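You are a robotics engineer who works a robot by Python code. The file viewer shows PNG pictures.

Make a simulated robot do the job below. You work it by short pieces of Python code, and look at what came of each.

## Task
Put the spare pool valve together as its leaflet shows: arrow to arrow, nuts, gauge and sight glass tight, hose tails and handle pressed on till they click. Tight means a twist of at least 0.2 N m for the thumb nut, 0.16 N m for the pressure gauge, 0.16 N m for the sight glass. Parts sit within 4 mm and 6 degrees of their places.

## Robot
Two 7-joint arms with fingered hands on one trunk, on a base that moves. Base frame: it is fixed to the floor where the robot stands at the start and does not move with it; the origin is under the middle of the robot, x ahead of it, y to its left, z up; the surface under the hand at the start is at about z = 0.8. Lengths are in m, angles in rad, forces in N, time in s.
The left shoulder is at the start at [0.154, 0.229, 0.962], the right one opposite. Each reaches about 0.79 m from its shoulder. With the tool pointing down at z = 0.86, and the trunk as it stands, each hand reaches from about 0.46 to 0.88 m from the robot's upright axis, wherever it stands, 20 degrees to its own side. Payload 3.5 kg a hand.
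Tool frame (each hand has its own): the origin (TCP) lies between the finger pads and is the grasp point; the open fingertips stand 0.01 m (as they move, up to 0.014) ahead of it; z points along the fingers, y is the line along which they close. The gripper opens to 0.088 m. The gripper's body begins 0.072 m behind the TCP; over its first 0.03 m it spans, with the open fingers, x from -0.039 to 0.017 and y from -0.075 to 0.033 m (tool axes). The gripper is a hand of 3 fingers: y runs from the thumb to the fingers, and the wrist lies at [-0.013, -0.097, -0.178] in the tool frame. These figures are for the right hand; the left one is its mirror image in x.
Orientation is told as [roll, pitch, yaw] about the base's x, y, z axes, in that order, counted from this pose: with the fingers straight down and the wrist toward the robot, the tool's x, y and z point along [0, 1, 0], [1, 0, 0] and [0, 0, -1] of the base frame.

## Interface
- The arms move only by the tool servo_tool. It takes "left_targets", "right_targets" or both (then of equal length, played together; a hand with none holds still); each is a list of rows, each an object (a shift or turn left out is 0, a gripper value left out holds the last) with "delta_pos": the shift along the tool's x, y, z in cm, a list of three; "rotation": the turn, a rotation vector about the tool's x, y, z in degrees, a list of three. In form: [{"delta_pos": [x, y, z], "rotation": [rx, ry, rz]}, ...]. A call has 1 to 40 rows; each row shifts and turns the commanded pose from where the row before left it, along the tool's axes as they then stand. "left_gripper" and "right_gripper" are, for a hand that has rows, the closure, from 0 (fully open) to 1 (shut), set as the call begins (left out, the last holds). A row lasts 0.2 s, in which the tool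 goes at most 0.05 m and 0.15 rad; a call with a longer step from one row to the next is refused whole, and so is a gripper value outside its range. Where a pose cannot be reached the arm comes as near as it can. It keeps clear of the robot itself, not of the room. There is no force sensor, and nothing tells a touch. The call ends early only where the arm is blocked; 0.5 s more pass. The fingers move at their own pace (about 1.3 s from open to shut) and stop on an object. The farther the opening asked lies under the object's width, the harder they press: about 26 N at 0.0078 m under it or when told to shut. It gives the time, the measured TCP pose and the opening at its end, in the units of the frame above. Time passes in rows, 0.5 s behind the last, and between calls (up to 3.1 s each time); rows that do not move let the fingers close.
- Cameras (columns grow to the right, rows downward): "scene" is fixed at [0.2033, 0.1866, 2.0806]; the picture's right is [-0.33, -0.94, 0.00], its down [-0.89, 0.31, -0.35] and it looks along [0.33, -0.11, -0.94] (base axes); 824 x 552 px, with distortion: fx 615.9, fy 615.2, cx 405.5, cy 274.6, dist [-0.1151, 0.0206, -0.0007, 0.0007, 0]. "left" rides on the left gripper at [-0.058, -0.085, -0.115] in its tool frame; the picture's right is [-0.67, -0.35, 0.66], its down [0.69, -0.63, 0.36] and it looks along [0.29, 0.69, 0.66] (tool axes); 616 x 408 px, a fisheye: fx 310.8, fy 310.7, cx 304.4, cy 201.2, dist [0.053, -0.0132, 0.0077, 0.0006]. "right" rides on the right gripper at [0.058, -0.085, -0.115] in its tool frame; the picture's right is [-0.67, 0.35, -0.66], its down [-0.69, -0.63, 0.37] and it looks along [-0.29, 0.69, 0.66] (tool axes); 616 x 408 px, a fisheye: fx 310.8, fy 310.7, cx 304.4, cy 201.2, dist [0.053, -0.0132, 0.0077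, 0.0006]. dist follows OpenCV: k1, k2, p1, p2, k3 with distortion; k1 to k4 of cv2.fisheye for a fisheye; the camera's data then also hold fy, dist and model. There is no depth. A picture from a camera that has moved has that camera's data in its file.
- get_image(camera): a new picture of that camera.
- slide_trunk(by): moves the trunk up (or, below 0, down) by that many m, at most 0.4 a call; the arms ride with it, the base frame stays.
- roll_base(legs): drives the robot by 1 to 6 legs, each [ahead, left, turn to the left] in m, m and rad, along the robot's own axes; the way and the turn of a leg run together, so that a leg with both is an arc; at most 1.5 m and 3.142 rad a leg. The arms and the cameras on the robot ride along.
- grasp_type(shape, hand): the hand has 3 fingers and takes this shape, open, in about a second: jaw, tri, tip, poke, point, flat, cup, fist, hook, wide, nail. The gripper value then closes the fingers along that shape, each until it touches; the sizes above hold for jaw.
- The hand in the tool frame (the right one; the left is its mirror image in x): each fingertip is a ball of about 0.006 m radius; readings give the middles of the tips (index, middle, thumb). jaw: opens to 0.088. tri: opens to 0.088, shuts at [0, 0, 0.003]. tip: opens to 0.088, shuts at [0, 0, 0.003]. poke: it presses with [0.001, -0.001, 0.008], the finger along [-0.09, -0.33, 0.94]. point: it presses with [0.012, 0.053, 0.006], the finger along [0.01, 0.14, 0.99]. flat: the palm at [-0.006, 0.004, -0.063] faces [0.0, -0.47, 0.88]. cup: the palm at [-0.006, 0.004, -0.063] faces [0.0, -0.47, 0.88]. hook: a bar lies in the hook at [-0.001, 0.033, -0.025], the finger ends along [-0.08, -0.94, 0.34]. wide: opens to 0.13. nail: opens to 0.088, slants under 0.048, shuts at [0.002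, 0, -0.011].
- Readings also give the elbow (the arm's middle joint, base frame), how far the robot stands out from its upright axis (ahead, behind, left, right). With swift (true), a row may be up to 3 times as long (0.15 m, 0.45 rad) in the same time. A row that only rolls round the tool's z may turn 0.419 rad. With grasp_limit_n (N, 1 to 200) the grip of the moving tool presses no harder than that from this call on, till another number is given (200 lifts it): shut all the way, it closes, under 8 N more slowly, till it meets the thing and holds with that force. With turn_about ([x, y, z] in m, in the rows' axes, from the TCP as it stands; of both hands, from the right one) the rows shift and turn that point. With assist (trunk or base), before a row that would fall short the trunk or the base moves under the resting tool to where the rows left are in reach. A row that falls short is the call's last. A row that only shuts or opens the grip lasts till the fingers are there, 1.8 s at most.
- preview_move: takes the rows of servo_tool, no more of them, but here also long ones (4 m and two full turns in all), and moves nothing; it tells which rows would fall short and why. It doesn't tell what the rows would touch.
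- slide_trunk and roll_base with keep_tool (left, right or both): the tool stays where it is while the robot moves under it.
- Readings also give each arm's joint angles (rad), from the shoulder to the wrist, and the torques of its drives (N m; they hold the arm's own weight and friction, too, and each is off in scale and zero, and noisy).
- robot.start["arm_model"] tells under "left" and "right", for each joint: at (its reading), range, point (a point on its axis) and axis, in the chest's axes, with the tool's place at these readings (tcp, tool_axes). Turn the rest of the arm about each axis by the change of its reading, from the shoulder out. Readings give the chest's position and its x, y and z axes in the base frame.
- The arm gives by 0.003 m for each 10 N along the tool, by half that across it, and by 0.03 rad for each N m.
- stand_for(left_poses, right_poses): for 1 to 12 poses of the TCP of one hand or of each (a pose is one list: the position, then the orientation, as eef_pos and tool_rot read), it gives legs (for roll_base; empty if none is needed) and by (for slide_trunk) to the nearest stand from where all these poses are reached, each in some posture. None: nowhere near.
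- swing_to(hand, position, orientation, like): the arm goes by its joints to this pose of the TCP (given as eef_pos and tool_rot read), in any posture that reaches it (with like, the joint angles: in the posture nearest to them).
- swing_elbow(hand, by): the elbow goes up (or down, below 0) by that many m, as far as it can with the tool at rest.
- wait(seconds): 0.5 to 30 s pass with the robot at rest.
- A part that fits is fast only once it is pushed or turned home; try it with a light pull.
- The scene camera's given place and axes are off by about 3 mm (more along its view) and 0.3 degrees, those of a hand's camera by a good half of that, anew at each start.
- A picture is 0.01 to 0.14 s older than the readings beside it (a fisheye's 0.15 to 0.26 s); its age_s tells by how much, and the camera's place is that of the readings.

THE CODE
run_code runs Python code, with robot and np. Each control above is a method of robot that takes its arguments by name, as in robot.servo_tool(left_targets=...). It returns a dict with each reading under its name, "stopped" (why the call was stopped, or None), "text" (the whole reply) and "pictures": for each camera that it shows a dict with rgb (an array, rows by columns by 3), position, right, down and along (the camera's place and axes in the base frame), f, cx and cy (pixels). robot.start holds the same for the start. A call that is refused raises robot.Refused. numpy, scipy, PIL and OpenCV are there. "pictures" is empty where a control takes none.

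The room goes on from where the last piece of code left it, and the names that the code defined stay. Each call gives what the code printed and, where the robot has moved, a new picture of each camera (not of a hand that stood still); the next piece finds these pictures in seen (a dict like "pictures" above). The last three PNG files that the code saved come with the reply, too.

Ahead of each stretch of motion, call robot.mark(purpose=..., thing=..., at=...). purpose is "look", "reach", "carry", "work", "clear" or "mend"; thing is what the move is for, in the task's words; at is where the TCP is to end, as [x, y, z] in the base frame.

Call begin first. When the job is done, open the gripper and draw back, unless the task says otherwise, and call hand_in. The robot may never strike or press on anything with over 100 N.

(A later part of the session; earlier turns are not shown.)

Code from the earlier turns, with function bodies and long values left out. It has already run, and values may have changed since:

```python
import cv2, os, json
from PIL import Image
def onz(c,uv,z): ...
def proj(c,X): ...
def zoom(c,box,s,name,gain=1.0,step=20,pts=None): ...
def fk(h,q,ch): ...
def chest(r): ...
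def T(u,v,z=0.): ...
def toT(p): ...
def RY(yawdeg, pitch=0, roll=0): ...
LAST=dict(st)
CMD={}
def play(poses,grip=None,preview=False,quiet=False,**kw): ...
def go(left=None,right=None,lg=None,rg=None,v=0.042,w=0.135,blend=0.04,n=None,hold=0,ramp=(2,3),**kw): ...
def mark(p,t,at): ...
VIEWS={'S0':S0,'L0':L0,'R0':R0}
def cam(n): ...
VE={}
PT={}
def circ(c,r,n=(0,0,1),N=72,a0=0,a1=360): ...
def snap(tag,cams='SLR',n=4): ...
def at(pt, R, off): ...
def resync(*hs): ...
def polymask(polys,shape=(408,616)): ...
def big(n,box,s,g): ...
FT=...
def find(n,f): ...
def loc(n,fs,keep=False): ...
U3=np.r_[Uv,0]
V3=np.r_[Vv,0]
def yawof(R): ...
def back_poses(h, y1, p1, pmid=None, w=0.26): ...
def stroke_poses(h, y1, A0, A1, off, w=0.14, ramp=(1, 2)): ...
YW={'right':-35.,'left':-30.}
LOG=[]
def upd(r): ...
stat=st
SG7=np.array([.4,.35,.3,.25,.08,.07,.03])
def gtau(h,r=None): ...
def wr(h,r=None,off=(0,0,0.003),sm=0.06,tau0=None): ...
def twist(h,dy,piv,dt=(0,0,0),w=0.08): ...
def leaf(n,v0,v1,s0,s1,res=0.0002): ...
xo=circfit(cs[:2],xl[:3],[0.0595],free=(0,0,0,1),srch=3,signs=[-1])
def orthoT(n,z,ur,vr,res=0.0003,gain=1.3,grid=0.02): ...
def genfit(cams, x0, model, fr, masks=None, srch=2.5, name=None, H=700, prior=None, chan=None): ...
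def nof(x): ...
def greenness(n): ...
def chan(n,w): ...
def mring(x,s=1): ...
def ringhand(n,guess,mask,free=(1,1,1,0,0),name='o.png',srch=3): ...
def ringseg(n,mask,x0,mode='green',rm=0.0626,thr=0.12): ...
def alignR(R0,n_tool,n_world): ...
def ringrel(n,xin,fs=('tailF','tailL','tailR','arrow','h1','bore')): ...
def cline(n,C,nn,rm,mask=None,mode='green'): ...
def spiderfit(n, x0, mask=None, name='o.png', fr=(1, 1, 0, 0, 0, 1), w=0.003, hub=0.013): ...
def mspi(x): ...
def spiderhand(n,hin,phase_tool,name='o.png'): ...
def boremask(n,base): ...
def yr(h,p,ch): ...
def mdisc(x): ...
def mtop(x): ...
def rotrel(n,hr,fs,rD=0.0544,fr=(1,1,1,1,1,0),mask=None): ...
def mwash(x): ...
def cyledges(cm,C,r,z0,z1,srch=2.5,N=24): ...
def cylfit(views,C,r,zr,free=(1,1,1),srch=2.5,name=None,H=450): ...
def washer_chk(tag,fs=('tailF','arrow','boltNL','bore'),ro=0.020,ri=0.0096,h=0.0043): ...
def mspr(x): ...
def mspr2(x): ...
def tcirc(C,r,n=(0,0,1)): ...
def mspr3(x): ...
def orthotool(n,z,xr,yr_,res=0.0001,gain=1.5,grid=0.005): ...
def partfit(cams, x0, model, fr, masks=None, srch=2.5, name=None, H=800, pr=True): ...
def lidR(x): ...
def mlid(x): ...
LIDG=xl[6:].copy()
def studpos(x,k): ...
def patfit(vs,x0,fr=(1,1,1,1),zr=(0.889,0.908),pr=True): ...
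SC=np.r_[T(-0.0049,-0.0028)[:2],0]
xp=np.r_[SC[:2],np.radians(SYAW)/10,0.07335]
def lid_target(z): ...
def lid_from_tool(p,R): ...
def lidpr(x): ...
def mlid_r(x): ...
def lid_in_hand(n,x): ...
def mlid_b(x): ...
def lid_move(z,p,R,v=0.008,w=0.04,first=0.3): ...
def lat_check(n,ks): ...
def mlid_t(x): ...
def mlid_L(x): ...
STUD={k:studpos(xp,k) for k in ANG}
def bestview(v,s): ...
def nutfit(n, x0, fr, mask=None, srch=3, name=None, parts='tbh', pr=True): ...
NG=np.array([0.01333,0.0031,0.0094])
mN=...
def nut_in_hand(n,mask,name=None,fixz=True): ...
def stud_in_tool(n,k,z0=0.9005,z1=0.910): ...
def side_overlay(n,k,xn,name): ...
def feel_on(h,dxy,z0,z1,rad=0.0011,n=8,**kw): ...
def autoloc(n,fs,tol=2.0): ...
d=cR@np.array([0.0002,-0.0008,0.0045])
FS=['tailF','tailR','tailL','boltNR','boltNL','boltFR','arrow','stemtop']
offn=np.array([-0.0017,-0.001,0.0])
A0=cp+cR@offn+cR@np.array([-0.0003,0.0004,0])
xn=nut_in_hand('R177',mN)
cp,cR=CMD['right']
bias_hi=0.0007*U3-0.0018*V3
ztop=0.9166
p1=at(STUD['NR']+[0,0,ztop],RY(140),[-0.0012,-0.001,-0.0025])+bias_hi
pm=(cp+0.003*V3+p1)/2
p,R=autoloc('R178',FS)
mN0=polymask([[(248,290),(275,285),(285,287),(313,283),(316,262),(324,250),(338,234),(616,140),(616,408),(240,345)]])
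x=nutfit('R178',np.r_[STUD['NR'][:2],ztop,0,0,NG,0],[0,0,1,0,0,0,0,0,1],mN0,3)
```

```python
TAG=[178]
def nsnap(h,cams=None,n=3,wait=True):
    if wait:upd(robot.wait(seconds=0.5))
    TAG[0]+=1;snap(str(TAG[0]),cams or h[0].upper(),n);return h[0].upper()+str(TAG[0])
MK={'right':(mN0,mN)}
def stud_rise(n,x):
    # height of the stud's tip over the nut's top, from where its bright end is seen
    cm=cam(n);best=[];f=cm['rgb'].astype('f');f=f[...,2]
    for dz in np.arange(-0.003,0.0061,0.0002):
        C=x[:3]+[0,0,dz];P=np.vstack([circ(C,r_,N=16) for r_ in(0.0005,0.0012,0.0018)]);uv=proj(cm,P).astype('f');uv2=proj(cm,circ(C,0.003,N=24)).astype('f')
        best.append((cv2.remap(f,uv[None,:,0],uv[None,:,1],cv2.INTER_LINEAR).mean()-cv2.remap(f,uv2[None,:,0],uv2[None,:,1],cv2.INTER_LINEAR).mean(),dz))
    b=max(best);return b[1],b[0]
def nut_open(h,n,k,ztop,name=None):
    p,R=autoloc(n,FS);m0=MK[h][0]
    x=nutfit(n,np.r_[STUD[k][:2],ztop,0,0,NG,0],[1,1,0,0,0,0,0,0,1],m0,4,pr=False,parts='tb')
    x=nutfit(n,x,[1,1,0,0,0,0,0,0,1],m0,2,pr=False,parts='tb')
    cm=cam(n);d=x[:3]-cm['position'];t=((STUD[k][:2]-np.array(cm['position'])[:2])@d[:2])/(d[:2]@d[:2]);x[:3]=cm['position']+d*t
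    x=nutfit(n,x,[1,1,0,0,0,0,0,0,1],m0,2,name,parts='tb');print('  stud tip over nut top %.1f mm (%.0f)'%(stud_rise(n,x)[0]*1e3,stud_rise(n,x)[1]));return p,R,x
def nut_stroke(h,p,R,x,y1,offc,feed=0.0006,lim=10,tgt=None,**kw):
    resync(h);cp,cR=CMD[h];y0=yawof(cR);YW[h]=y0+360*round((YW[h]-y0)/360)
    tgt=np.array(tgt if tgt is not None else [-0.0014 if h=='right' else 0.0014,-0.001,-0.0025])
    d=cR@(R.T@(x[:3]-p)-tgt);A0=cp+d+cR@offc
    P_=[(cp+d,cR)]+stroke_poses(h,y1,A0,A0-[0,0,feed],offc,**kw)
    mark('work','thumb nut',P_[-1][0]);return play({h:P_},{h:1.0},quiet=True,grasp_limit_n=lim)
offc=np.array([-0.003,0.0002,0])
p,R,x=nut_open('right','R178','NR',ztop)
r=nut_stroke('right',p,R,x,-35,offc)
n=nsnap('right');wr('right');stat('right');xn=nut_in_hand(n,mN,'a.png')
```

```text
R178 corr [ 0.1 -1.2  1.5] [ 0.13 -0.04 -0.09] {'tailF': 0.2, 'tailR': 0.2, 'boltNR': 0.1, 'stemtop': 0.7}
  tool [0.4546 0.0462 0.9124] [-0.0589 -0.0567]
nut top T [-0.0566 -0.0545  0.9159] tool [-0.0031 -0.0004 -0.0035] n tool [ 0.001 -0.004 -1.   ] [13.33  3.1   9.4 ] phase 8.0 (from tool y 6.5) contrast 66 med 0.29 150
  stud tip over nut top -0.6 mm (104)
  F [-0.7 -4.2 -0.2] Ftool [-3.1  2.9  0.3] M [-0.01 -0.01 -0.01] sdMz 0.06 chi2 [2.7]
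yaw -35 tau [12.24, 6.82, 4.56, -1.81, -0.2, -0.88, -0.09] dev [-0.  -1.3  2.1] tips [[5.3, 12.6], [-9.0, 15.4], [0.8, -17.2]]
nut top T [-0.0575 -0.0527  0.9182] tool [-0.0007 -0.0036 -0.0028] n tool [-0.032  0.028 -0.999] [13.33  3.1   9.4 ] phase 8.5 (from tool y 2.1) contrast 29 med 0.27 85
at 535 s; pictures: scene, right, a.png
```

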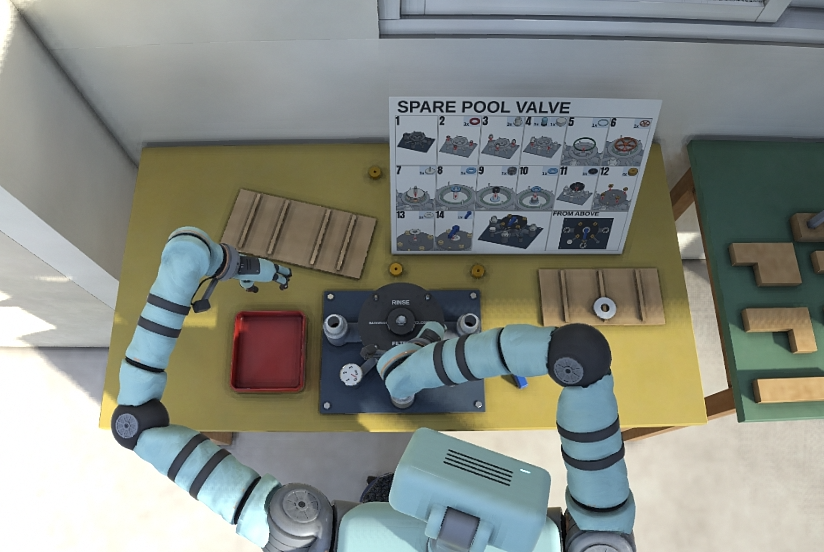

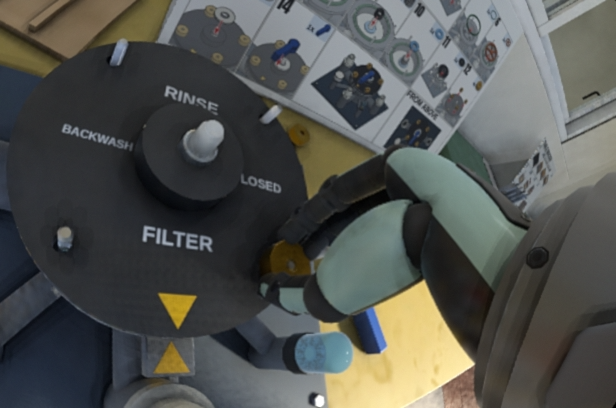

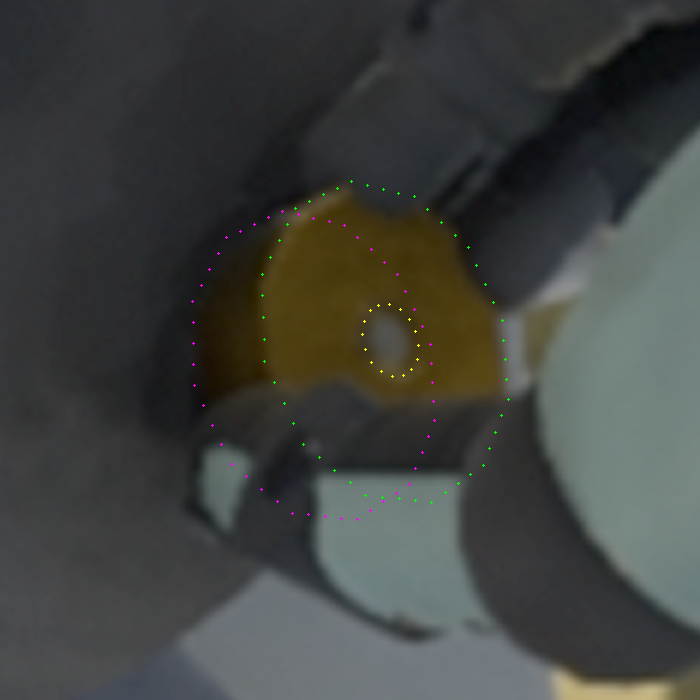

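```python
BIAS={'right':[]}
def nut_back(h,k,y1,ztop,bias,lowfix,g=0.56):
    resync(h);cp,cR=CMD[h];sx=-1 if h=='right' else 1
    p1=at(STUD[k]+[0,0,ztop],RY(y1),[0.0014*sx,-0.001,-0.0025])+bias
    pm=(cp+lowfix+p1)/2;pm[2]=p1[2]+0.0005
    mark('work','thumb nut',p1)
    return play({h:back_poses(h,y1,p1,pm)},{h:g},quiet=True)
bias_hi=0.0010*U3-0.0005*V3+[0,0,0.0008]
ztop=0.9155
for i in range(2):
    r=nut_back('right','NR',140,ztop,bias_hi,0.002*V3)
    n=nsnap('right');p,R,x=nut_open('right',n,'NR',ztop,'a.png');ztop=x[2]-0.0006
    if r['stopped'] or np.linalg.norm((R.T@(x[:3]-p))[:2])>0.006:break
    r=nut_stroke('right',p,R,x,-35,offc,feed=0.001)
    w_=wr('right');stat('right')
    if r['stopped'] or abs(w_[5])>0.1:break
n=nsnap('right');xn=nut_in_hand(n,mN,'b.png')
```

```text
R180 corr [ 0.5 -1.1  2.4] [ 0.15 -0.02 -0.09] {'tailF': 0.2, 'tailR': 0.3, 'boltNR': 0.2, 'stemtop': 1.0}
  tool [0.4567 0.0505 0.9121] [-0.0582 -0.0519]
nut top T [-0.0567 -0.0545  0.9156] tool [ 0.001  -0.0029 -0.0035] n tool [ 0.003  0.004 -1.   ] [13.33  3.1   9.4 ] phase 12.0 (from tool y 10.7) contrast 81 med 0.35 193
  stud tip over nut top -0.4 mm (96)
  F [-0.6 -0.2  0.4] Ftool [-0.6 -0.2 -0.4] M [-0.01 -0.02  0.04] sdMz 0.06 chi2 [2.4]
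yaw -35 tau [12.18, 6.34, 6.43, -1.85, -0.34, -0.37, -0.06] dev [-0.   0.2  1. ] tips [[4.4, 14.3], [-9.3, 16.0], [0.1, -17.6]]
R181 corr [ 0.5 -1.2  2.4] [0.09 0.02 0.  ] {'tailF': 0.8, 'tailR': 0.2, 'boltNR': 0.1, 'stemtop': 5.8}
  tool [0.4561 0.0499 0.9132] [-0.0586 -0.0526]
nut top T [-0.0563 -0.0544  0.915 ] tool [-0.0002 -0.0029 -0.0019] n tool [ 0.001  0.002 -1.   ] [13.33  3.1   9.4 ] phase 28.5 (from tool y -2.6) contrast 93 med 0.3 177
  stud tip over nut top 0.0 mm (103)
  F [-2.6 -4.3  0.3] Ftool [-4.6  1.9 -0.3] M [-0.01 -0.   -0.04] sdMz 0.06 chi2 [4.6]
yaw -35 tau [12.2, 6.61, 4.3, -1.48, 0.16, -0.85, -0.13] dev [-0.8  0.1  0.5] tips [[5.0, 13.4], [-8.0, 14.4], [0.8, -16.1]]
nut top T [-0.0577 -0.0527  0.9147] tool [-0.0017 -0.0019 -0.0028] n tool [-0.026  0.025 -0.999] [13.33  3.1   9.4 ] phase 10.5 (from tool y 4.3) contrast 42 med 0.25 81
at 554 s; pictures: scene, a.png, b.png
```

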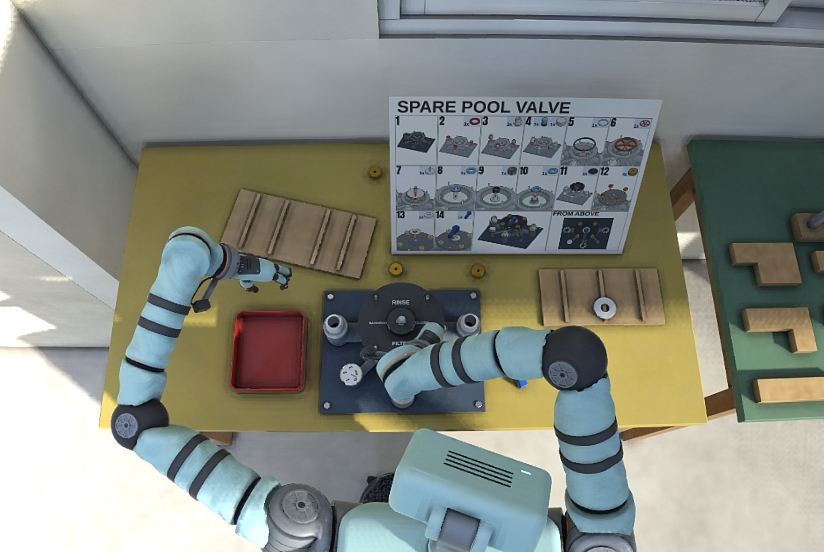

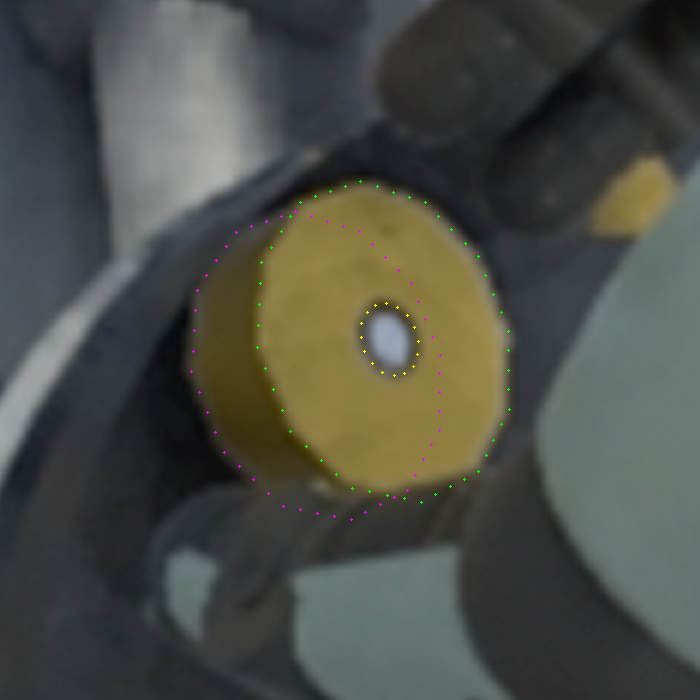

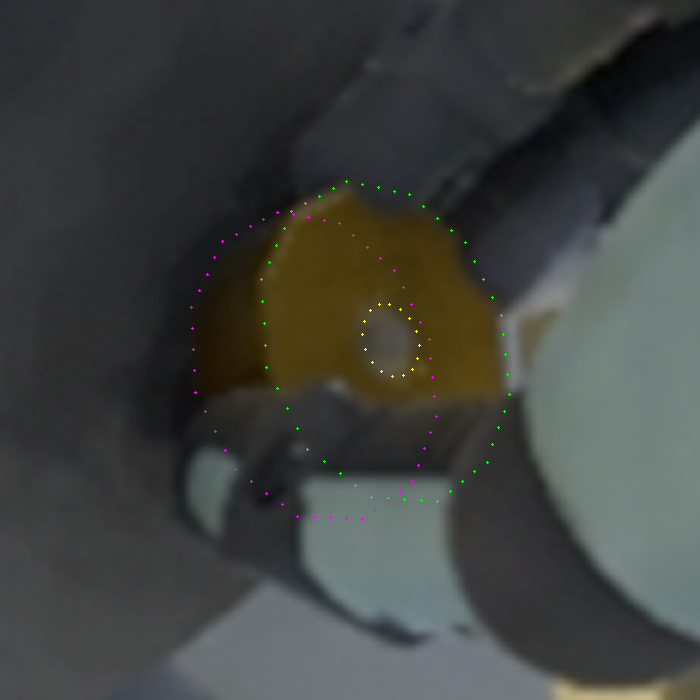

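```python
def cycles(h,k,N,ya,yb,bias,lowfix,offc,feed,thr=0.1):
    global ztop,xo
    for i in range(N):
        r=nut_back(h,k,ya,ztop,bias,lowfix)
        n=nsnap(h);p,R,xo=nut_open(h,n,k,ztop,'a.png');ztop=xo[2]-0.0005
        if r['stopped'] or np.linalg.norm((R.T@(xo[:3]-p))[:2])>0.006:print('check',r['stopped']);break
        r=nut_stroke(h,p,R,xo,yb,offc,feed=feed)
        w_=wr(h);stat(h)
        if r['stopped'] or abs(w_[5])>thr:print('seated?',r['stopped']);break
    n=nsnap(h);return nut_in_hand(n,MK[h][1],'b.png')
bias_hi=0.0010*U3-0.0018*V3+[0,0,0.0008]
offc=np.array([-0.0033,0.0003,0])
xn=cycles('right','NR',2,140,-35,bias_hi,0.002*V3,offc,0.0018)
```

```text
R183 corr [ 0.5 -0.6  1.5] [ 0.17 -0.09 -0.12] {'tailF': 0.1, 'tailR': 0.3, 'boltNR': 0.1, 'stemtop': 0.9}
  tool [0.4558 0.048  0.9137] [-0.0583 -0.0546]
nut top T [-0.0567 -0.0544  0.9148] tool [-0.0011 -0.0011 -0.0011] n tool [ 0.004  0.006 -1.   ] [13.33  3.1   9.4 ] phase 10.0 (from tool y 8.5) contrast 85 med 0.33 187
  stud tip over nut top 0.2 mm (94)
  F [-1.4 -2.3 -5.4] Ftool [-2.5  0.9  5.4] M [-0.    0.01 -0.04] sdMz 0.06 chi2 [4.3]
yaw -35 tau [10.44, 5.41, 4.08, -1.1, 0.34, -0.13, -0.12] dev [-0.4 -0.1  0.1] tips [[5.2, 13.4], [-9.4, 15.7], [0.4, -16.3]]
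R184 corr [ 1.4 -0.6  2.7] [ 0.15 -0.04 -0.07] {'tailF': 0.1, 'tailR': 0.3, 'boltNR': 0.2, 'stemtop': 1.1}
  tool [0.455  0.0482 0.9095] [-0.0591 -0.0547]
nut top T [-0.0565 -0.0544  0.9144] tool [-0.0019 -0.0018 -0.0049] n tool [-0.004 -0.001 -1.   ] [13.33  3.1   9.4 ] phase 22.5 (from tool y -9.0) contrast 89 med 0.26 153
  stud tip over nut top 0.8 mm (96)
  F [-1.6 -0.5 -3.3] Ftool [-1.5 -0.6  3.3] M [-0.   -0.   -0.04] sdMz 0.06 chi2 [1.6]
yaw -35 tau [10.83, 5.68, 5.04, -1.36, 0.19, -0.03, -0.08] dev [-1.1  0.7  0.4] tips [[5.7, 14.6], [-9.6, 17.2], [-0.4, -14.5]]
nut top T [-0.0574 -0.0517  0.9149] tool [-0.0019 -0.0007 -0.0028] n tool [-0.033  0.007 -0.999] [13.33  3.1   9.4 ] phase 1.0 (from tool y -5.2) contrast 66 med 0.21 76
at 572 s; pictures: scene, a.png, b.png
```

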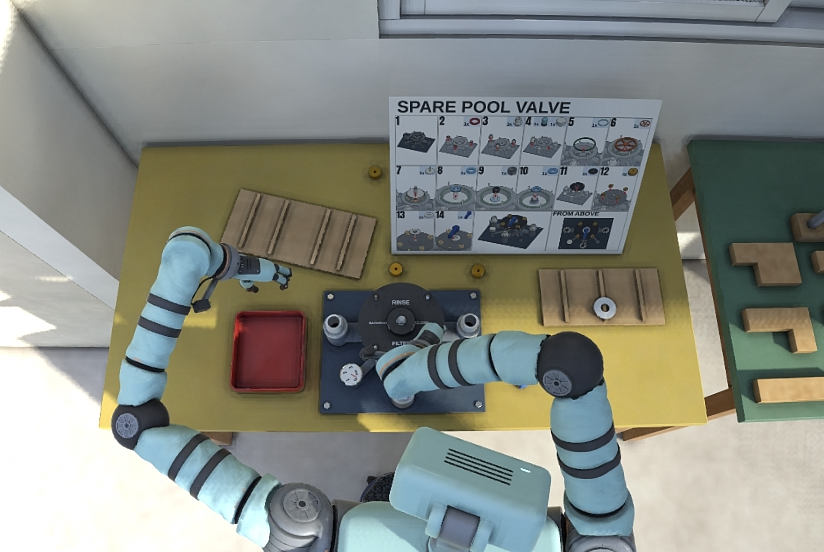

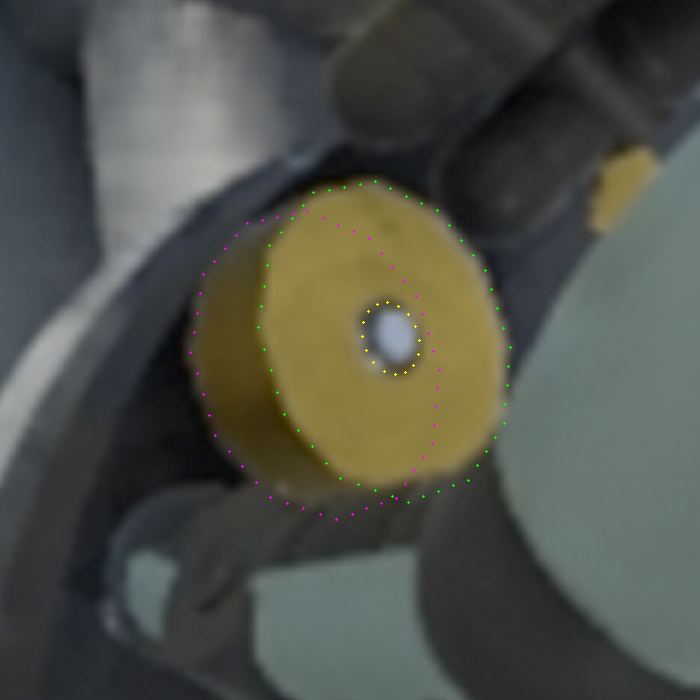

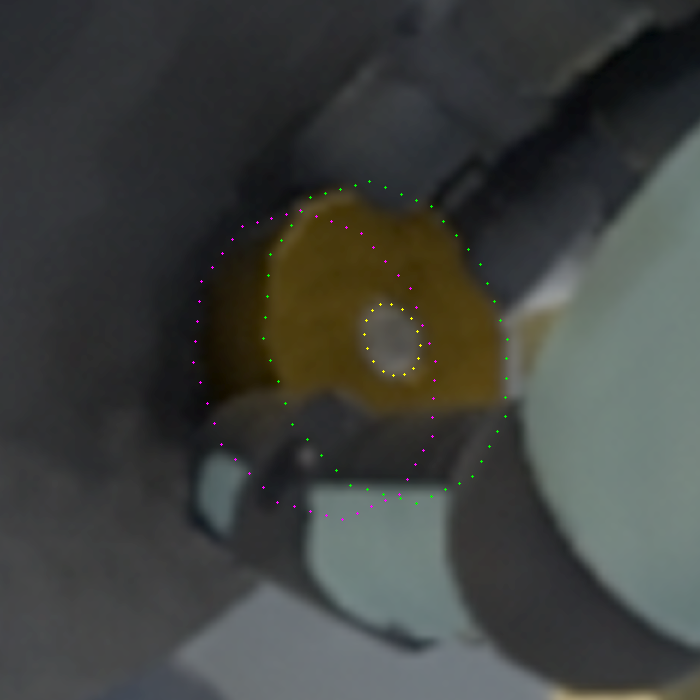

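```python
x=nut_in_hand('R185',mN,None,False);print(np.array(LAST['right_fingertips']).round(4).tolist())
snap('185','LS',4);VE['L185']=VE['L174']
ims=[]
for n in('L169','L178','L185'):ims.append(big(n,(315,0,375,40),7,1.6))
Image.fromarray(np.hstack(ims)).save('a.png')
# lid landmarks for the low-yaw views
PT['lidarr2']=np.r_[T(-0.0049-0.0725,-0.0028+0.0002)[:2],0.8987];FT['lidarr2']=('blob',0.008,'yellow')
for n in('R168','R167','L169','L174'):
    uv=find(n,'lidarr2');print(n,toT(onz(cam(n),np.array([uv]),0.8987)))
p,R=loc('R185',['lidarr2','arrow','boltNR','stemtop'])
print(R.T@(np.r_[STUD['NR'][:2],0.914]-p))
```

```text
nut top T [-0.0569 -0.0529  0.9135] tool [-0.0025  0.0003 -0.0015] n tool [-0.022  0.002 -1.   ] [13.33  3.1   9.4 ] phase 0.5 (from tool y -5.7) contrast 67 med 0.2 78
[[0.0057, 0.0146, 0.0029], [-0.0096, 0.0172, 0.0034], [-0.0004, -0.0145, 0.002]]
R168 [-0.0766 -0.0008  0.8987]
R167 [-0.0767 -0.0005  0.8987]
L169 [-0.0765  0.0009  0.8987]
L174 [-0.0763 -0.0001  0.8987]
R185 corr [1.6 1.1 2.5] [ 0.08 -0.11  0.22] {'lidarr2': 2.4, 'arrow': 1.9, 'boltNR': 1.0, 'stemtop': 0.2}
  tool [0.4588 0.0484 0.911 ] [-0.0555 -0.0532]
[-0.0018 -0.0004 -0.003 ]
at 572 s; pictures: a.png
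```

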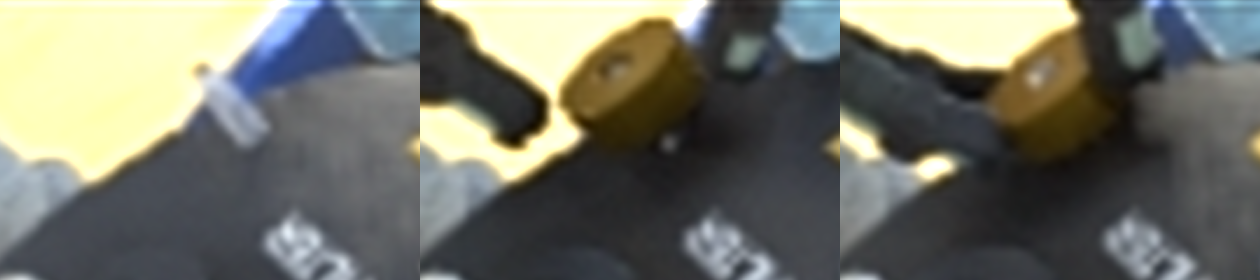

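```python
PT['lidarr2']=np.r_[T(-0.0766,-0.0006)[:2],0.8987]
xn=cycles('right','NR',3,140,-35,bias_hi+[0,0,0.001],0.002*V3,offc,0.001,thr=0.09)
```

```text
R186 corr [0.8 0.5 1.2] [ 0.12 -0.01 -0.07] {'tailF': 0.2, 'tailR': 0.3, 'boltNR': 0.2, 'stemtop': 0.8}
  tool [0.4562 0.0459 0.9111] [-0.0573 -0.0564]
nut top T [-0.0567 -0.0545  0.9139] tool [-0.0018  0.0008 -0.0028] n tool [ 0.007 -0.    -1.   ] [13.33  3.1   9.4 ] phase 2.0 (from tool y 0.7) contrast 97 med 0.3 191
  stud tip over nut top 1.2 mm (89)
  F [-2.7 -1.7 -0.3] Ftool [-3.2 -0.2  0.3] M [-0.01 -0.    0.03] sdMz 0.06 chi2 [1.2]
yaw -35 tau [11.0, 6.31, 5.51, -1.46, 0.13, -0.49, -0.16] dev [-0.1 -0.4  2. ] tips [[5.6, 15.1], [-10.0, 17.3], [1.1, -15.6]]
R187 corr [ 0.6 -1.8  1.6] [0.07 0.06 0.04] {'tailF': 0.8, 'tailR': 0.2, 'boltNR': 0.1, 'stemtop': 5.2}
  tool [0.4563 0.0485 0.9117] [-0.058  -0.0539]
nut top T [-0.0565 -0.0544  0.9135] tool [-0.0006 -0.0014 -0.0018] n tool [ 0.002 -0.001 -1.   ] [13.33  3.1   9.4 ] phase 7.5 (from tool y 6.2) contrast 97 med 0.31 191
  stud tip over nut top 1.6 mm (97)
  F [-3.4 -2.2  0. ] Ftool [-4.1 -0.2 -0. ] M [-0.    0.   -0.09] sdMz 0.05 chi2 [3.6]
yaw -35 tau [11.9, 6.39, 4.7, -1.34, 0.33, -0.48, -0.1] dev [-0.4  0.9  0.2] tips [[5.1, 12.7], [-9.0, 15.4], [-0.8, -16.8]]
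R188 corr [-0.  -0.6  1.4] [ 0.09 -0.04 -0.05] {'tailF': 0.1, 'tailR': 0.2, 'boltNR': 0.1, 'stemtop': 0.7}
  tool [0.4538 0.0488 0.9131] [-0.0604 -0.0545]
nut top T [-0.0566 -0.0545  0.9131] tool [-0.0025 -0.003   0.0001] n tool [ 0.002 -0.003 -1.   ] [13.33  3.1   9.4 ] phase 24.0 (from tool y -7.7) contrast 89 med 0.32 165
  stud tip over nut top 2.2 mm (89)
  F [ 1.  -2.3 -0.4] Ftool [-0.6  2.4  0.4] M [-0.01 -0.01 -0.1 ] sdMz 0.06 chi2 [0.9]
yaw -35 tau [11.72, 6.99, 4.75, -2.63, -0.41, -0.67, 0.05] dev [-0.7 -1.3  1.3] tips [[6.4, 12.8], [-10.3, 16.1], [-2.1, -16.8]]
seated? None
nut top T [-0.055  -0.0536  0.9141] tool [-0.0018 -0.0019 -0.0028] n tool [-0.038  0.01  -0.999] [13.33  3.1   9.4 ] phase 20.0 (from tool y 13.4) contrast 45 med 0.22 89
at 601 s; pictures: scene, a.png, b.png
```

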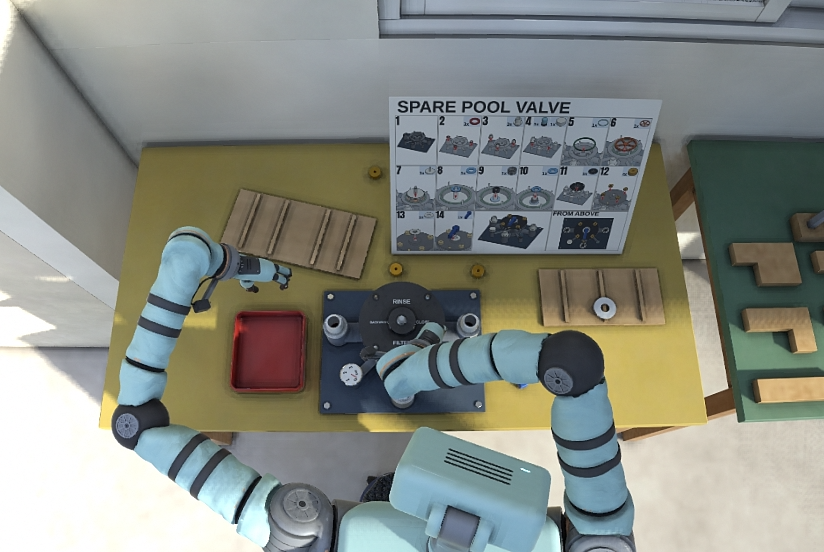

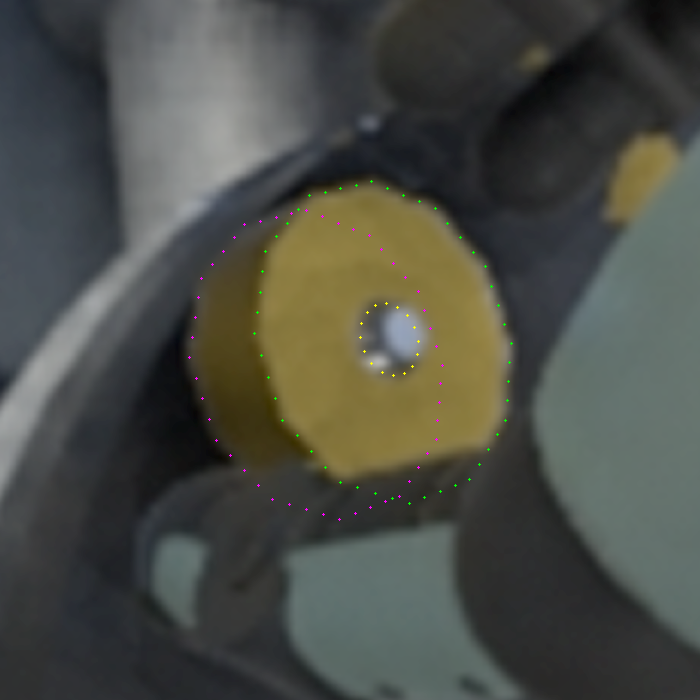

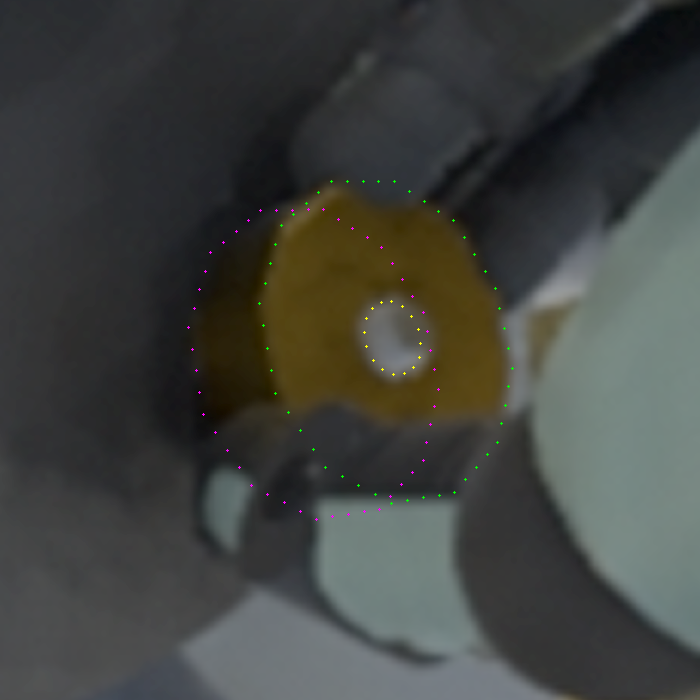

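```python
ztop=0.9127
r=nut_back('right','NR',68.7,ztop,-0.0005*V3+[0,0,0.0005],0.001*V3)
FS=['tailF','tailR','tailL','boltNR','boltNL','arrow','stemtop','lidarr2']
n=nsnap('right');p,R,xo=nut_open('right',n,'NR',ztop,'a.png')
def tavg(h,N=3):
    t=[]
    for i in range(N):upd(robot.wait(seconds=0.5));t.append(LAST[h+'_joint torques'])
    return np.array(t)
print([l_['right_joint torques'] for l_ in LOG[-2:]]); w0=wr('right'); print(SG7)
```

```text
R190 corr [-2.2 -1.7  3.3] [-0.02  0.16  0.13] {'tailF': 0.3, 'tailL': 1.4, 'boltNR': 1.7, 'boltNL': 1.4, 'arrow': 1.1, 'lidarr2': 1.8}
  tool [0.4576 0.0518 0.9079] [-0.0579 -0.0504]
nut top T [-0.0578 -0.0531  0.9114] tool [-0.0011 -0.0025 -0.0035] n tool [ 0.004  0.005 -1.   ] [13.33  3.1   9.4 ] phase 21.5 (from tool y 2.1) contrast 71 med 0.31 173
  stud tip over nut top 2.4 mm (65)
[[13.18, 4.06, 8.55, -0.72, -0.22, 0.26, 0.03], [13.26, 3.28, 8.32, -1.29, -0.1, 0.24, -0.04]]
  F [ 0.2  0.4 -0.7] Ftool [0.1 0.4 0.7] M [-0.01  0.    0.01] sdMz 0.06 chi2 [0.7]
[0.4  0.35 0.3  0.25 0.08 0.07 0.03]
at 604 s; pictures: scene, right, a.png
```

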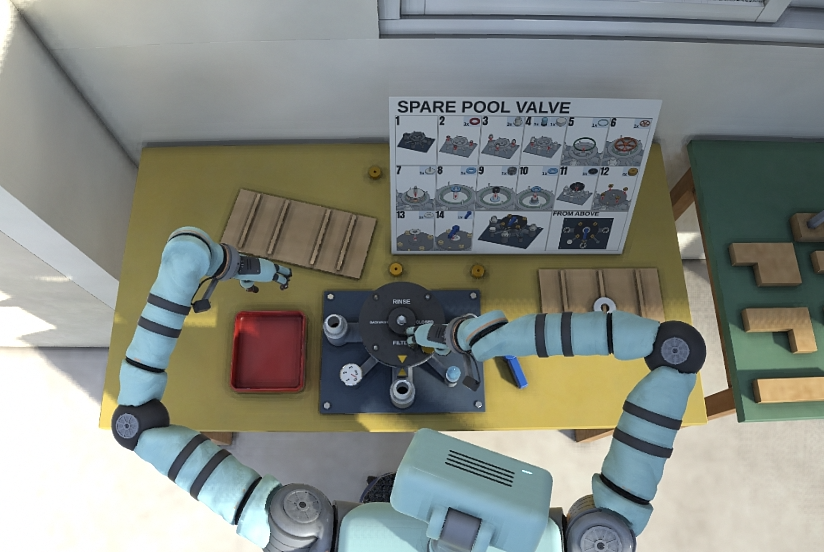

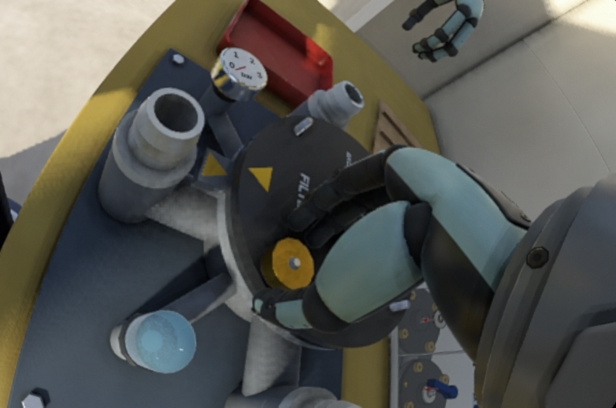

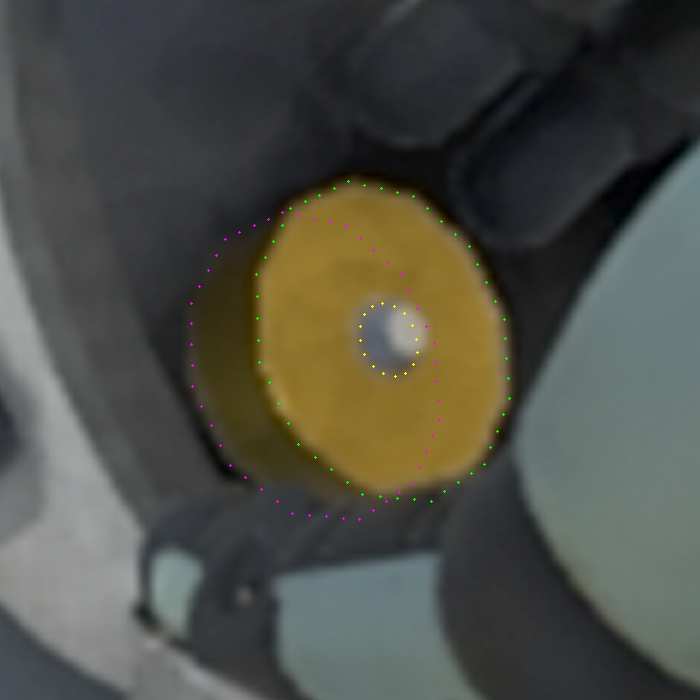

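```python
a=[robot.get_image(camera='right') for i in range(3)]
print([k for k in a[0] if k!='pictures'][:30])
for r_ in a:print(r_.get('time'),r_.get('t'),r_.get('right_joint torques'))
x=nutfit(n,xo,[1,1,1,0,0,0,0,0,1],mN0,2,None,parts='tb')
```

```text
['stopped', 'text', 'taken']
None None None
None None None
None None None
nut top T [-0.0572 -0.0526  0.9107] tool [-0.0014 -0.0018 -0.0028] n tool [ 0.004  0.005 -1.   ] [13.33  3.1   9.4 ] phase 20.5 (from tool y 1.1) contrast 92 med 0.25 172
at 604 s; pictures: none, as the robot has not moved
```

```python
def wavg(h,N=2,first=True):
    t=[LAST[h+'_joint torques']] if first else []
    for i in range(N):upd(robot.wait(seconds=0.5));t.append(LAST[h+'_joint torques'])
    r=dict(LAST);r[h+'_joint torques']=np.mean(t,0);return wr(h,r,off=(0,0,0.003),sm=0.03)
resync('right');YW['right']=yawof(CMD['right'][1])
mark('work','thumb nut',CMD['right'][0])
cp,cR=CMD['right'];piv=np.array([-0.002,-0.001,0]);A=cp+cR@piv
r=play({'right':[(cp,cR)]*2+stroke_poses('right',YW['right']-28,A,A,piv,w=0.09,ramp=(0,1))},{'right':1.0},quiet=True,grasp_limit_n=26)
stat('right');w1=wavg('right',2)
n=nsnap('right',wait=False);xn=nut_in_hand(n,mN,'a.png')
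```

```text
yaw 40 tau [13.72, 5.94, 6.3, -3.62, -0.88, -1.38, -0.08] dev [0.1 1.5 0.5] tips [[3.5, 13.0], [-9.4, 16.1], [-3.0, -16.3]]
  F [ 3.4 -4.9  1. ] Ftool [-5.8  1.3 -1. ] M [-0.01 -0.01 -0.2 ] sdMz 0.05 chi2 [5.]
nut top T [-0.0578 -0.0553  0.9125] tool [-0.0025 -0.0014 -0.0028] n tool [-0.013  0.007 -1.   ] [13.33  3.1   9.4 ] phase 28.5 (from tool y 6.6) contrast 54 med 0.21 92
at 608 s; pictures: scene, right, a.png
```

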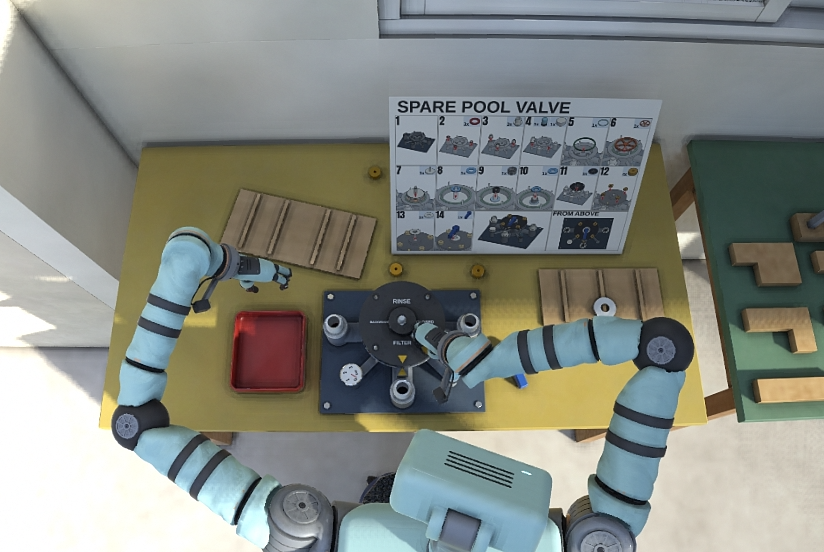

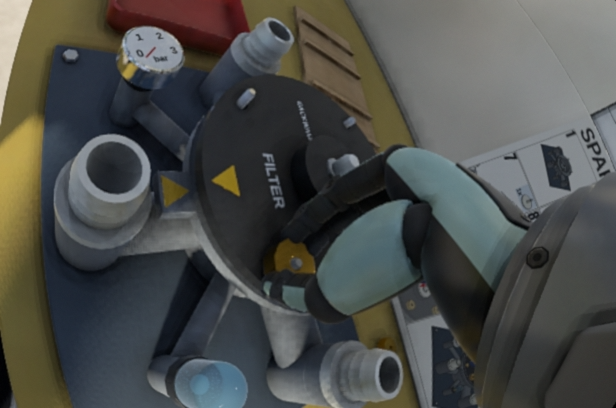

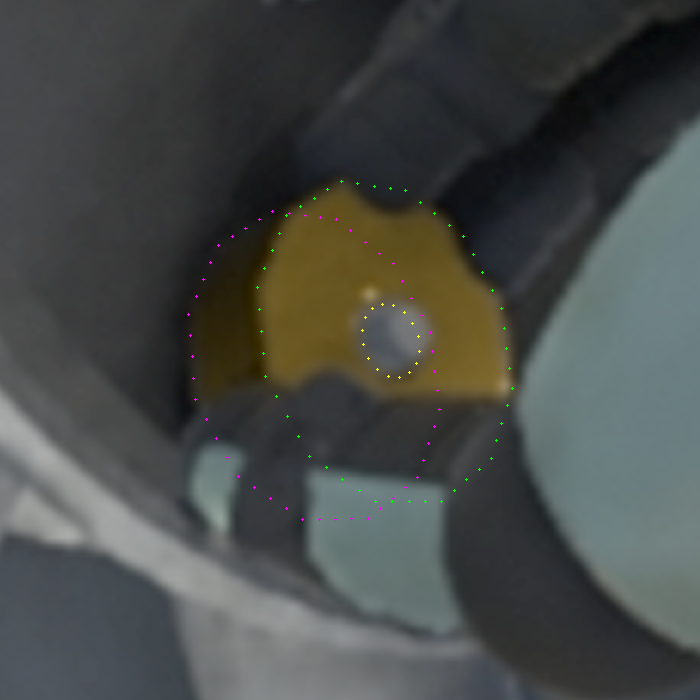

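```python
resync('right');YW['right']=yawof(CMD['right'][1])
r=twist('right',20,(-0.0025,-0.001,0));w1=wavg('right',2)
n=nsnap('right',wait=False);xn=nut_in_hand(n,mN,'a.png')
```

```text
yaw 21 tau [13.28, 7.2, 5.12, -2.46, -0.62, -1.63, -0.02] dev [0.  1.1 0.9] tips [[4.4, 14.3], [-9.4, 16.1], [-1.4, -16.2]]
  F [ 1.5 -7.9  1.6] Ftool [-8.   1.2 -1.6] M [-0.   -0.01 -0.26] sdMz 0.05 chi2 [7.8]
nut top T [-0.0578 -0.0557  0.9141] tool [-0.0026 -0.0015 -0.0028] n tool [-0.035  0.034 -0.999] [13.33  3.1   9.4 ] phase 10.0 (from tool y 8.0) contrast 58 med 0.36 101
at 610 s; pictures: scene, right, a.png
```

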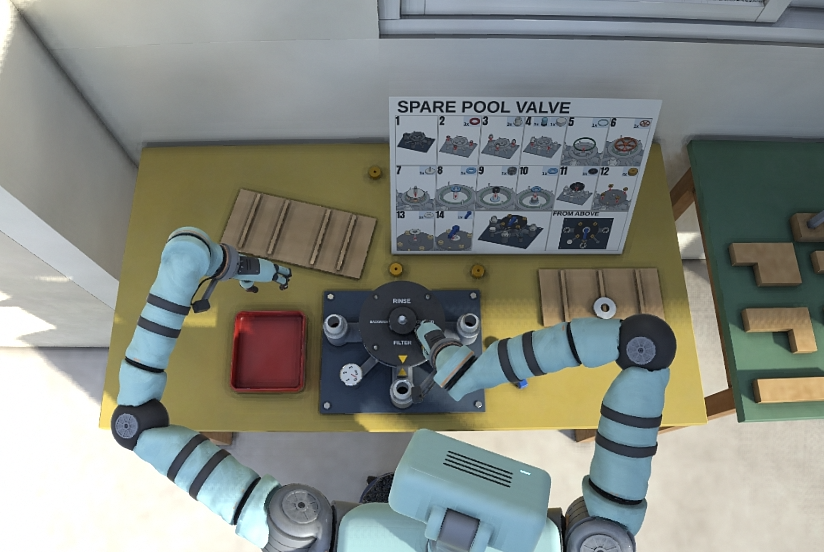

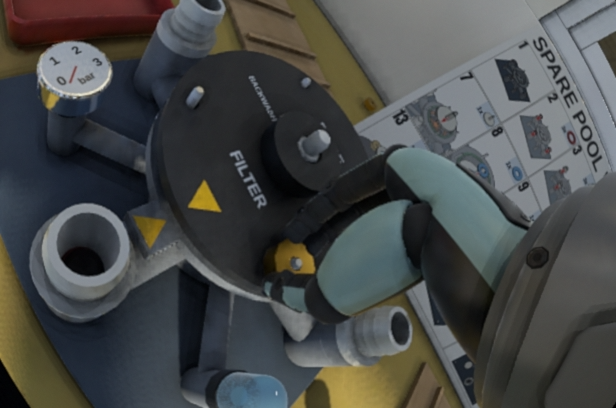

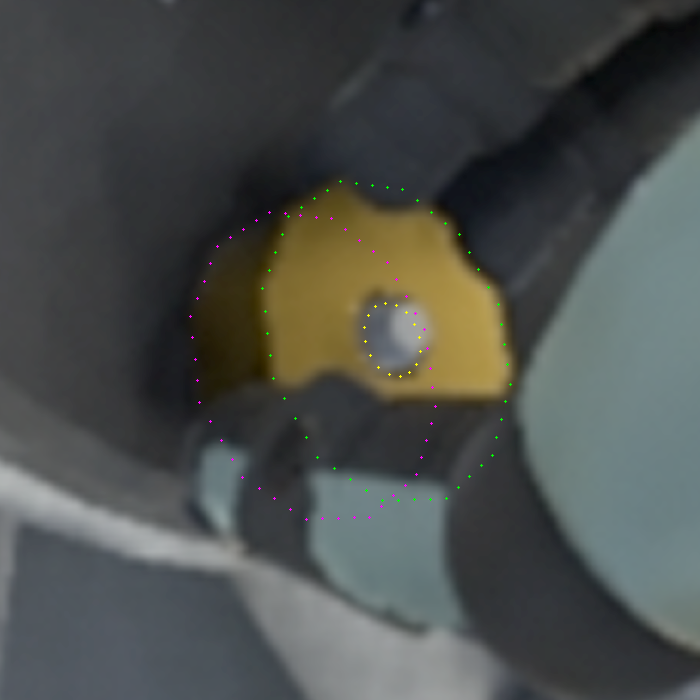

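```python
snap('193','SL',4);TAG[0]=193
Image.fromarray(np.hstack([big('S169',(310,270,495,420),3.5,1.3),big('S193',(310,270,495,420),3.5,1.3)])).save('a.png')
for f in('boltNL','boltFL','boltNR','arrow','lidarr2','tailL'):
    try:print(f,(find('S193',f)-find('S169',f)).round(2))
    except Exception as e:print(f,e)
for f in('boltNL','boltFL','arrow','lidarr2','tailL'):
    VE['L193']=VE['L174'];VE['L169']=VE['L174'];print('L',f,(find('L193',f)-find('L169',f)).round(2))
t_=np.mean([l_['right_joint torques'] for l_ in LOG[-3:]],0);print(t_.round(2),(t_-gtau('right',LAST)).round(2))
p_,R_,pts,ax=fk('right',LAST['right_joint angles'],chest(LAST));print(ax.round(2))
r_=dict(LAST);r_['right_joint torques']=t_
for sm in(0.02,0.06,0.2):wr('right',r_,off=(-0.0026,-0.0015,0.003),sm=sm)
```

```text
boltNL [-0.  0.]
boltFL [-0.02 -0.02]
boltNR [0.07 0.02]
arrow [ 0.3 -0.2]
lidarr2 [ 1.34 -0.32]
tailL [-0.04  0.02]
L boltNL [-0.42 -0.53]
L boltFL [-0.1  -0.57]
L arrow [-0.89  0.01]
L lidarr2 [-2.39 -0.95]
L tailL [-0.8  -0.57]
[12.97  7.16  5.03 -2.58 -0.55 -1.67 -0.03] [ 0.4   2.93 -2.53 -1.05 -0.18 -1.54  0.  ]
[[-0.28 -0.91  0.29]
 [ 0.33 -0.38 -0.86]
 [ 0.71 -0.51  0.5 ]
 [-0.2   0.53  0.83]
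 [ 0.16  0.85 -0.5 ]
 [ 0.89  0.46  0.06]
 [ 0.61  0.02 -0.79]]
  F [ 1.5 -7.9  1.6] Ftool [-8.   1.2 -1.6] M [-0.   -0.   -0.28] sdMz 0.05 chi2 [7.9]
  F [ 1.4 -7.9  1.5] Ftool [-7.9  1.1 -1.6] M [-0.   -0.03 -0.28] sdMz 0.06 chi2 [7.6]
  F [ 0.7 -7.9  1.2] Ftool [-7.9  0.4 -1.2] M [ 0.   -0.24 -0.3 ] sdMz 0.10 chi2 [5.5]
at 610 s; pictures: a.png
```

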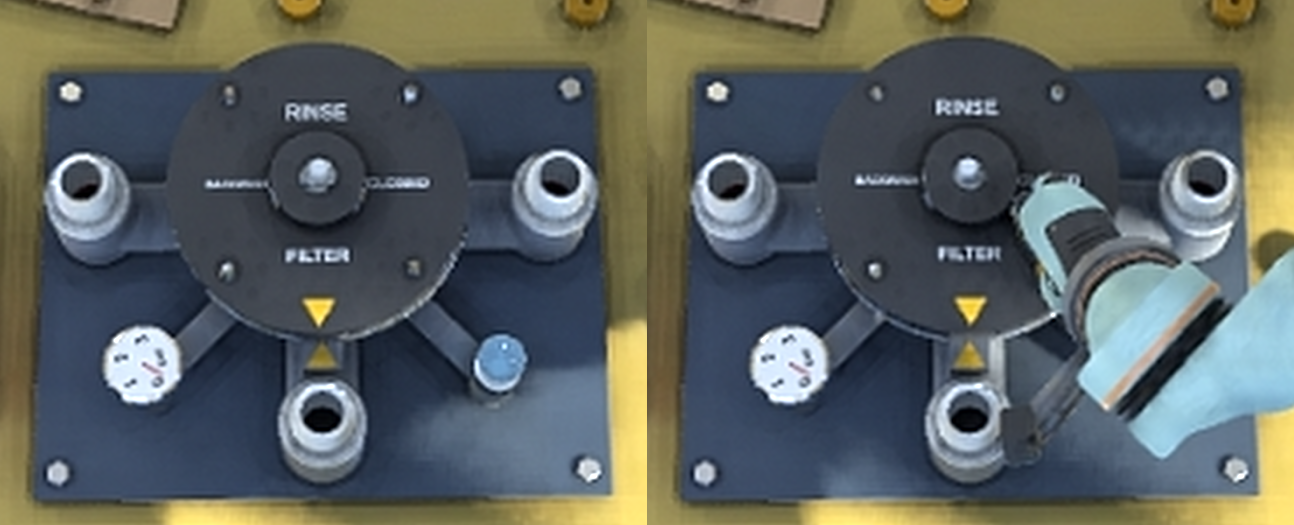

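```python
def gam(im,g):return np.clip(255*(np.clip(im,0,255)/255.)**(1/g),0,255).astype(np.uint8)
Image.fromarray(np.hstack([gam(big(n,(270,0,420,135),4.5,1.0),1.5) for n in('L169','L193')])).save('a.png')
Image.fromarray(np.hstack([gam(big(n,(270,0,420,135),4.5,1.0),1.5) for n in('L178','L185')])).save('b.png')
def mlid_L2(x):
    C=x[:3];n=lidR(x)[:,2];return [(C,n,x[8],0,-75,75),(C,n,x[8],0,75,150),(C-0.0105*n,n,x[8],0,-70,70),(C+x[10]*n,n,x[9],0,-70,70)]
for n in('L169','L178','L185','L193'):
    VE.pop(n,None);loc(n,['tailL','arrow','boltNL','boltFL'])
    x=partfit([cam(n)],np.r_[SC[:2],0.8975,0,0,xp[2],LIDG],mlid_L2,[0,0,1,1,1,0,0,0,0,0,0,0],None,3.5);lidpr(x)
```

```text
L169 corr [-0.6 -0.7  0.4] [ 0.01 -0.01  0.05] {'tailL': 0.7, 'arrow': 0.1, 'boltNL': 0.8, 'boltFL': 0.5}
  tool [0.6568 0.3025 0.9659] [0.0505 0.2509]
med 0.18 [(0, 43, 0.14), (1, 22, 0.16), (2, 11, 0.55), (3, 43, 0.18)]
  lid T [-0.0049 -0.0028  0.8966] n(u,v) deg [ 0.46 -0.01] yaw -0.17
L178 corr [ 0.3  0.1 -1.2] [-0.01  0.01  0.05] {'tailL': 0.6, 'arrow': 0.2, 'boltNL': 0.7, 'boltFL': 0.5}
  tool [0.6572 0.3023 0.9657] [0.051  0.2509]
med 0.19 [(0, 45, 0.18), (1, 16, 0.47), (2, 13, 0.37), (3, 44, 0.16)]
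  lid T [-0.0049 -0.0028  0.8966] n(u,v) deg [0.78 0.07] yaw -0.17
L185 corr [ 0.2  0.  -1.2] [ 0.02 -0.01  0.12] {'tailL': 0.4, 'arrow': 0.2, 'boltNL': 0.7, 'boltFL': 0.2}
  tool [0.6573 0.3023 0.9657] [0.051  0.2509]
med 0.18 [(0, 40, 0.16), (1, 22, 0.41), (2, 16, 0.41), (3, 46, 0.1)]
  lid T [-0.0049 -0.0028  0.8969] n(u,v) deg [0.43 0.18] yaw -0.17
L193 corr [-0.  -0.8 -1. ] [0.04 0.   0.06] {'tailL': 0.4, 'arrow': 0.3, 'boltNL': 0.6, 'boltFL': 0.4}
  tool [0.6569 0.3029 0.9657] [0.0505 0.2514]
med 0.17 [(0, 13, 0.34), (1, 19, 0.16), (2, 43, 0.12), (3, 6, 0.38)]
  lid T [-0.0049 -0.0028  0.8951] n(u,v) deg [0.02 1.13] yaw -0.17
at 610 s; pictures: a.png, b.png
```

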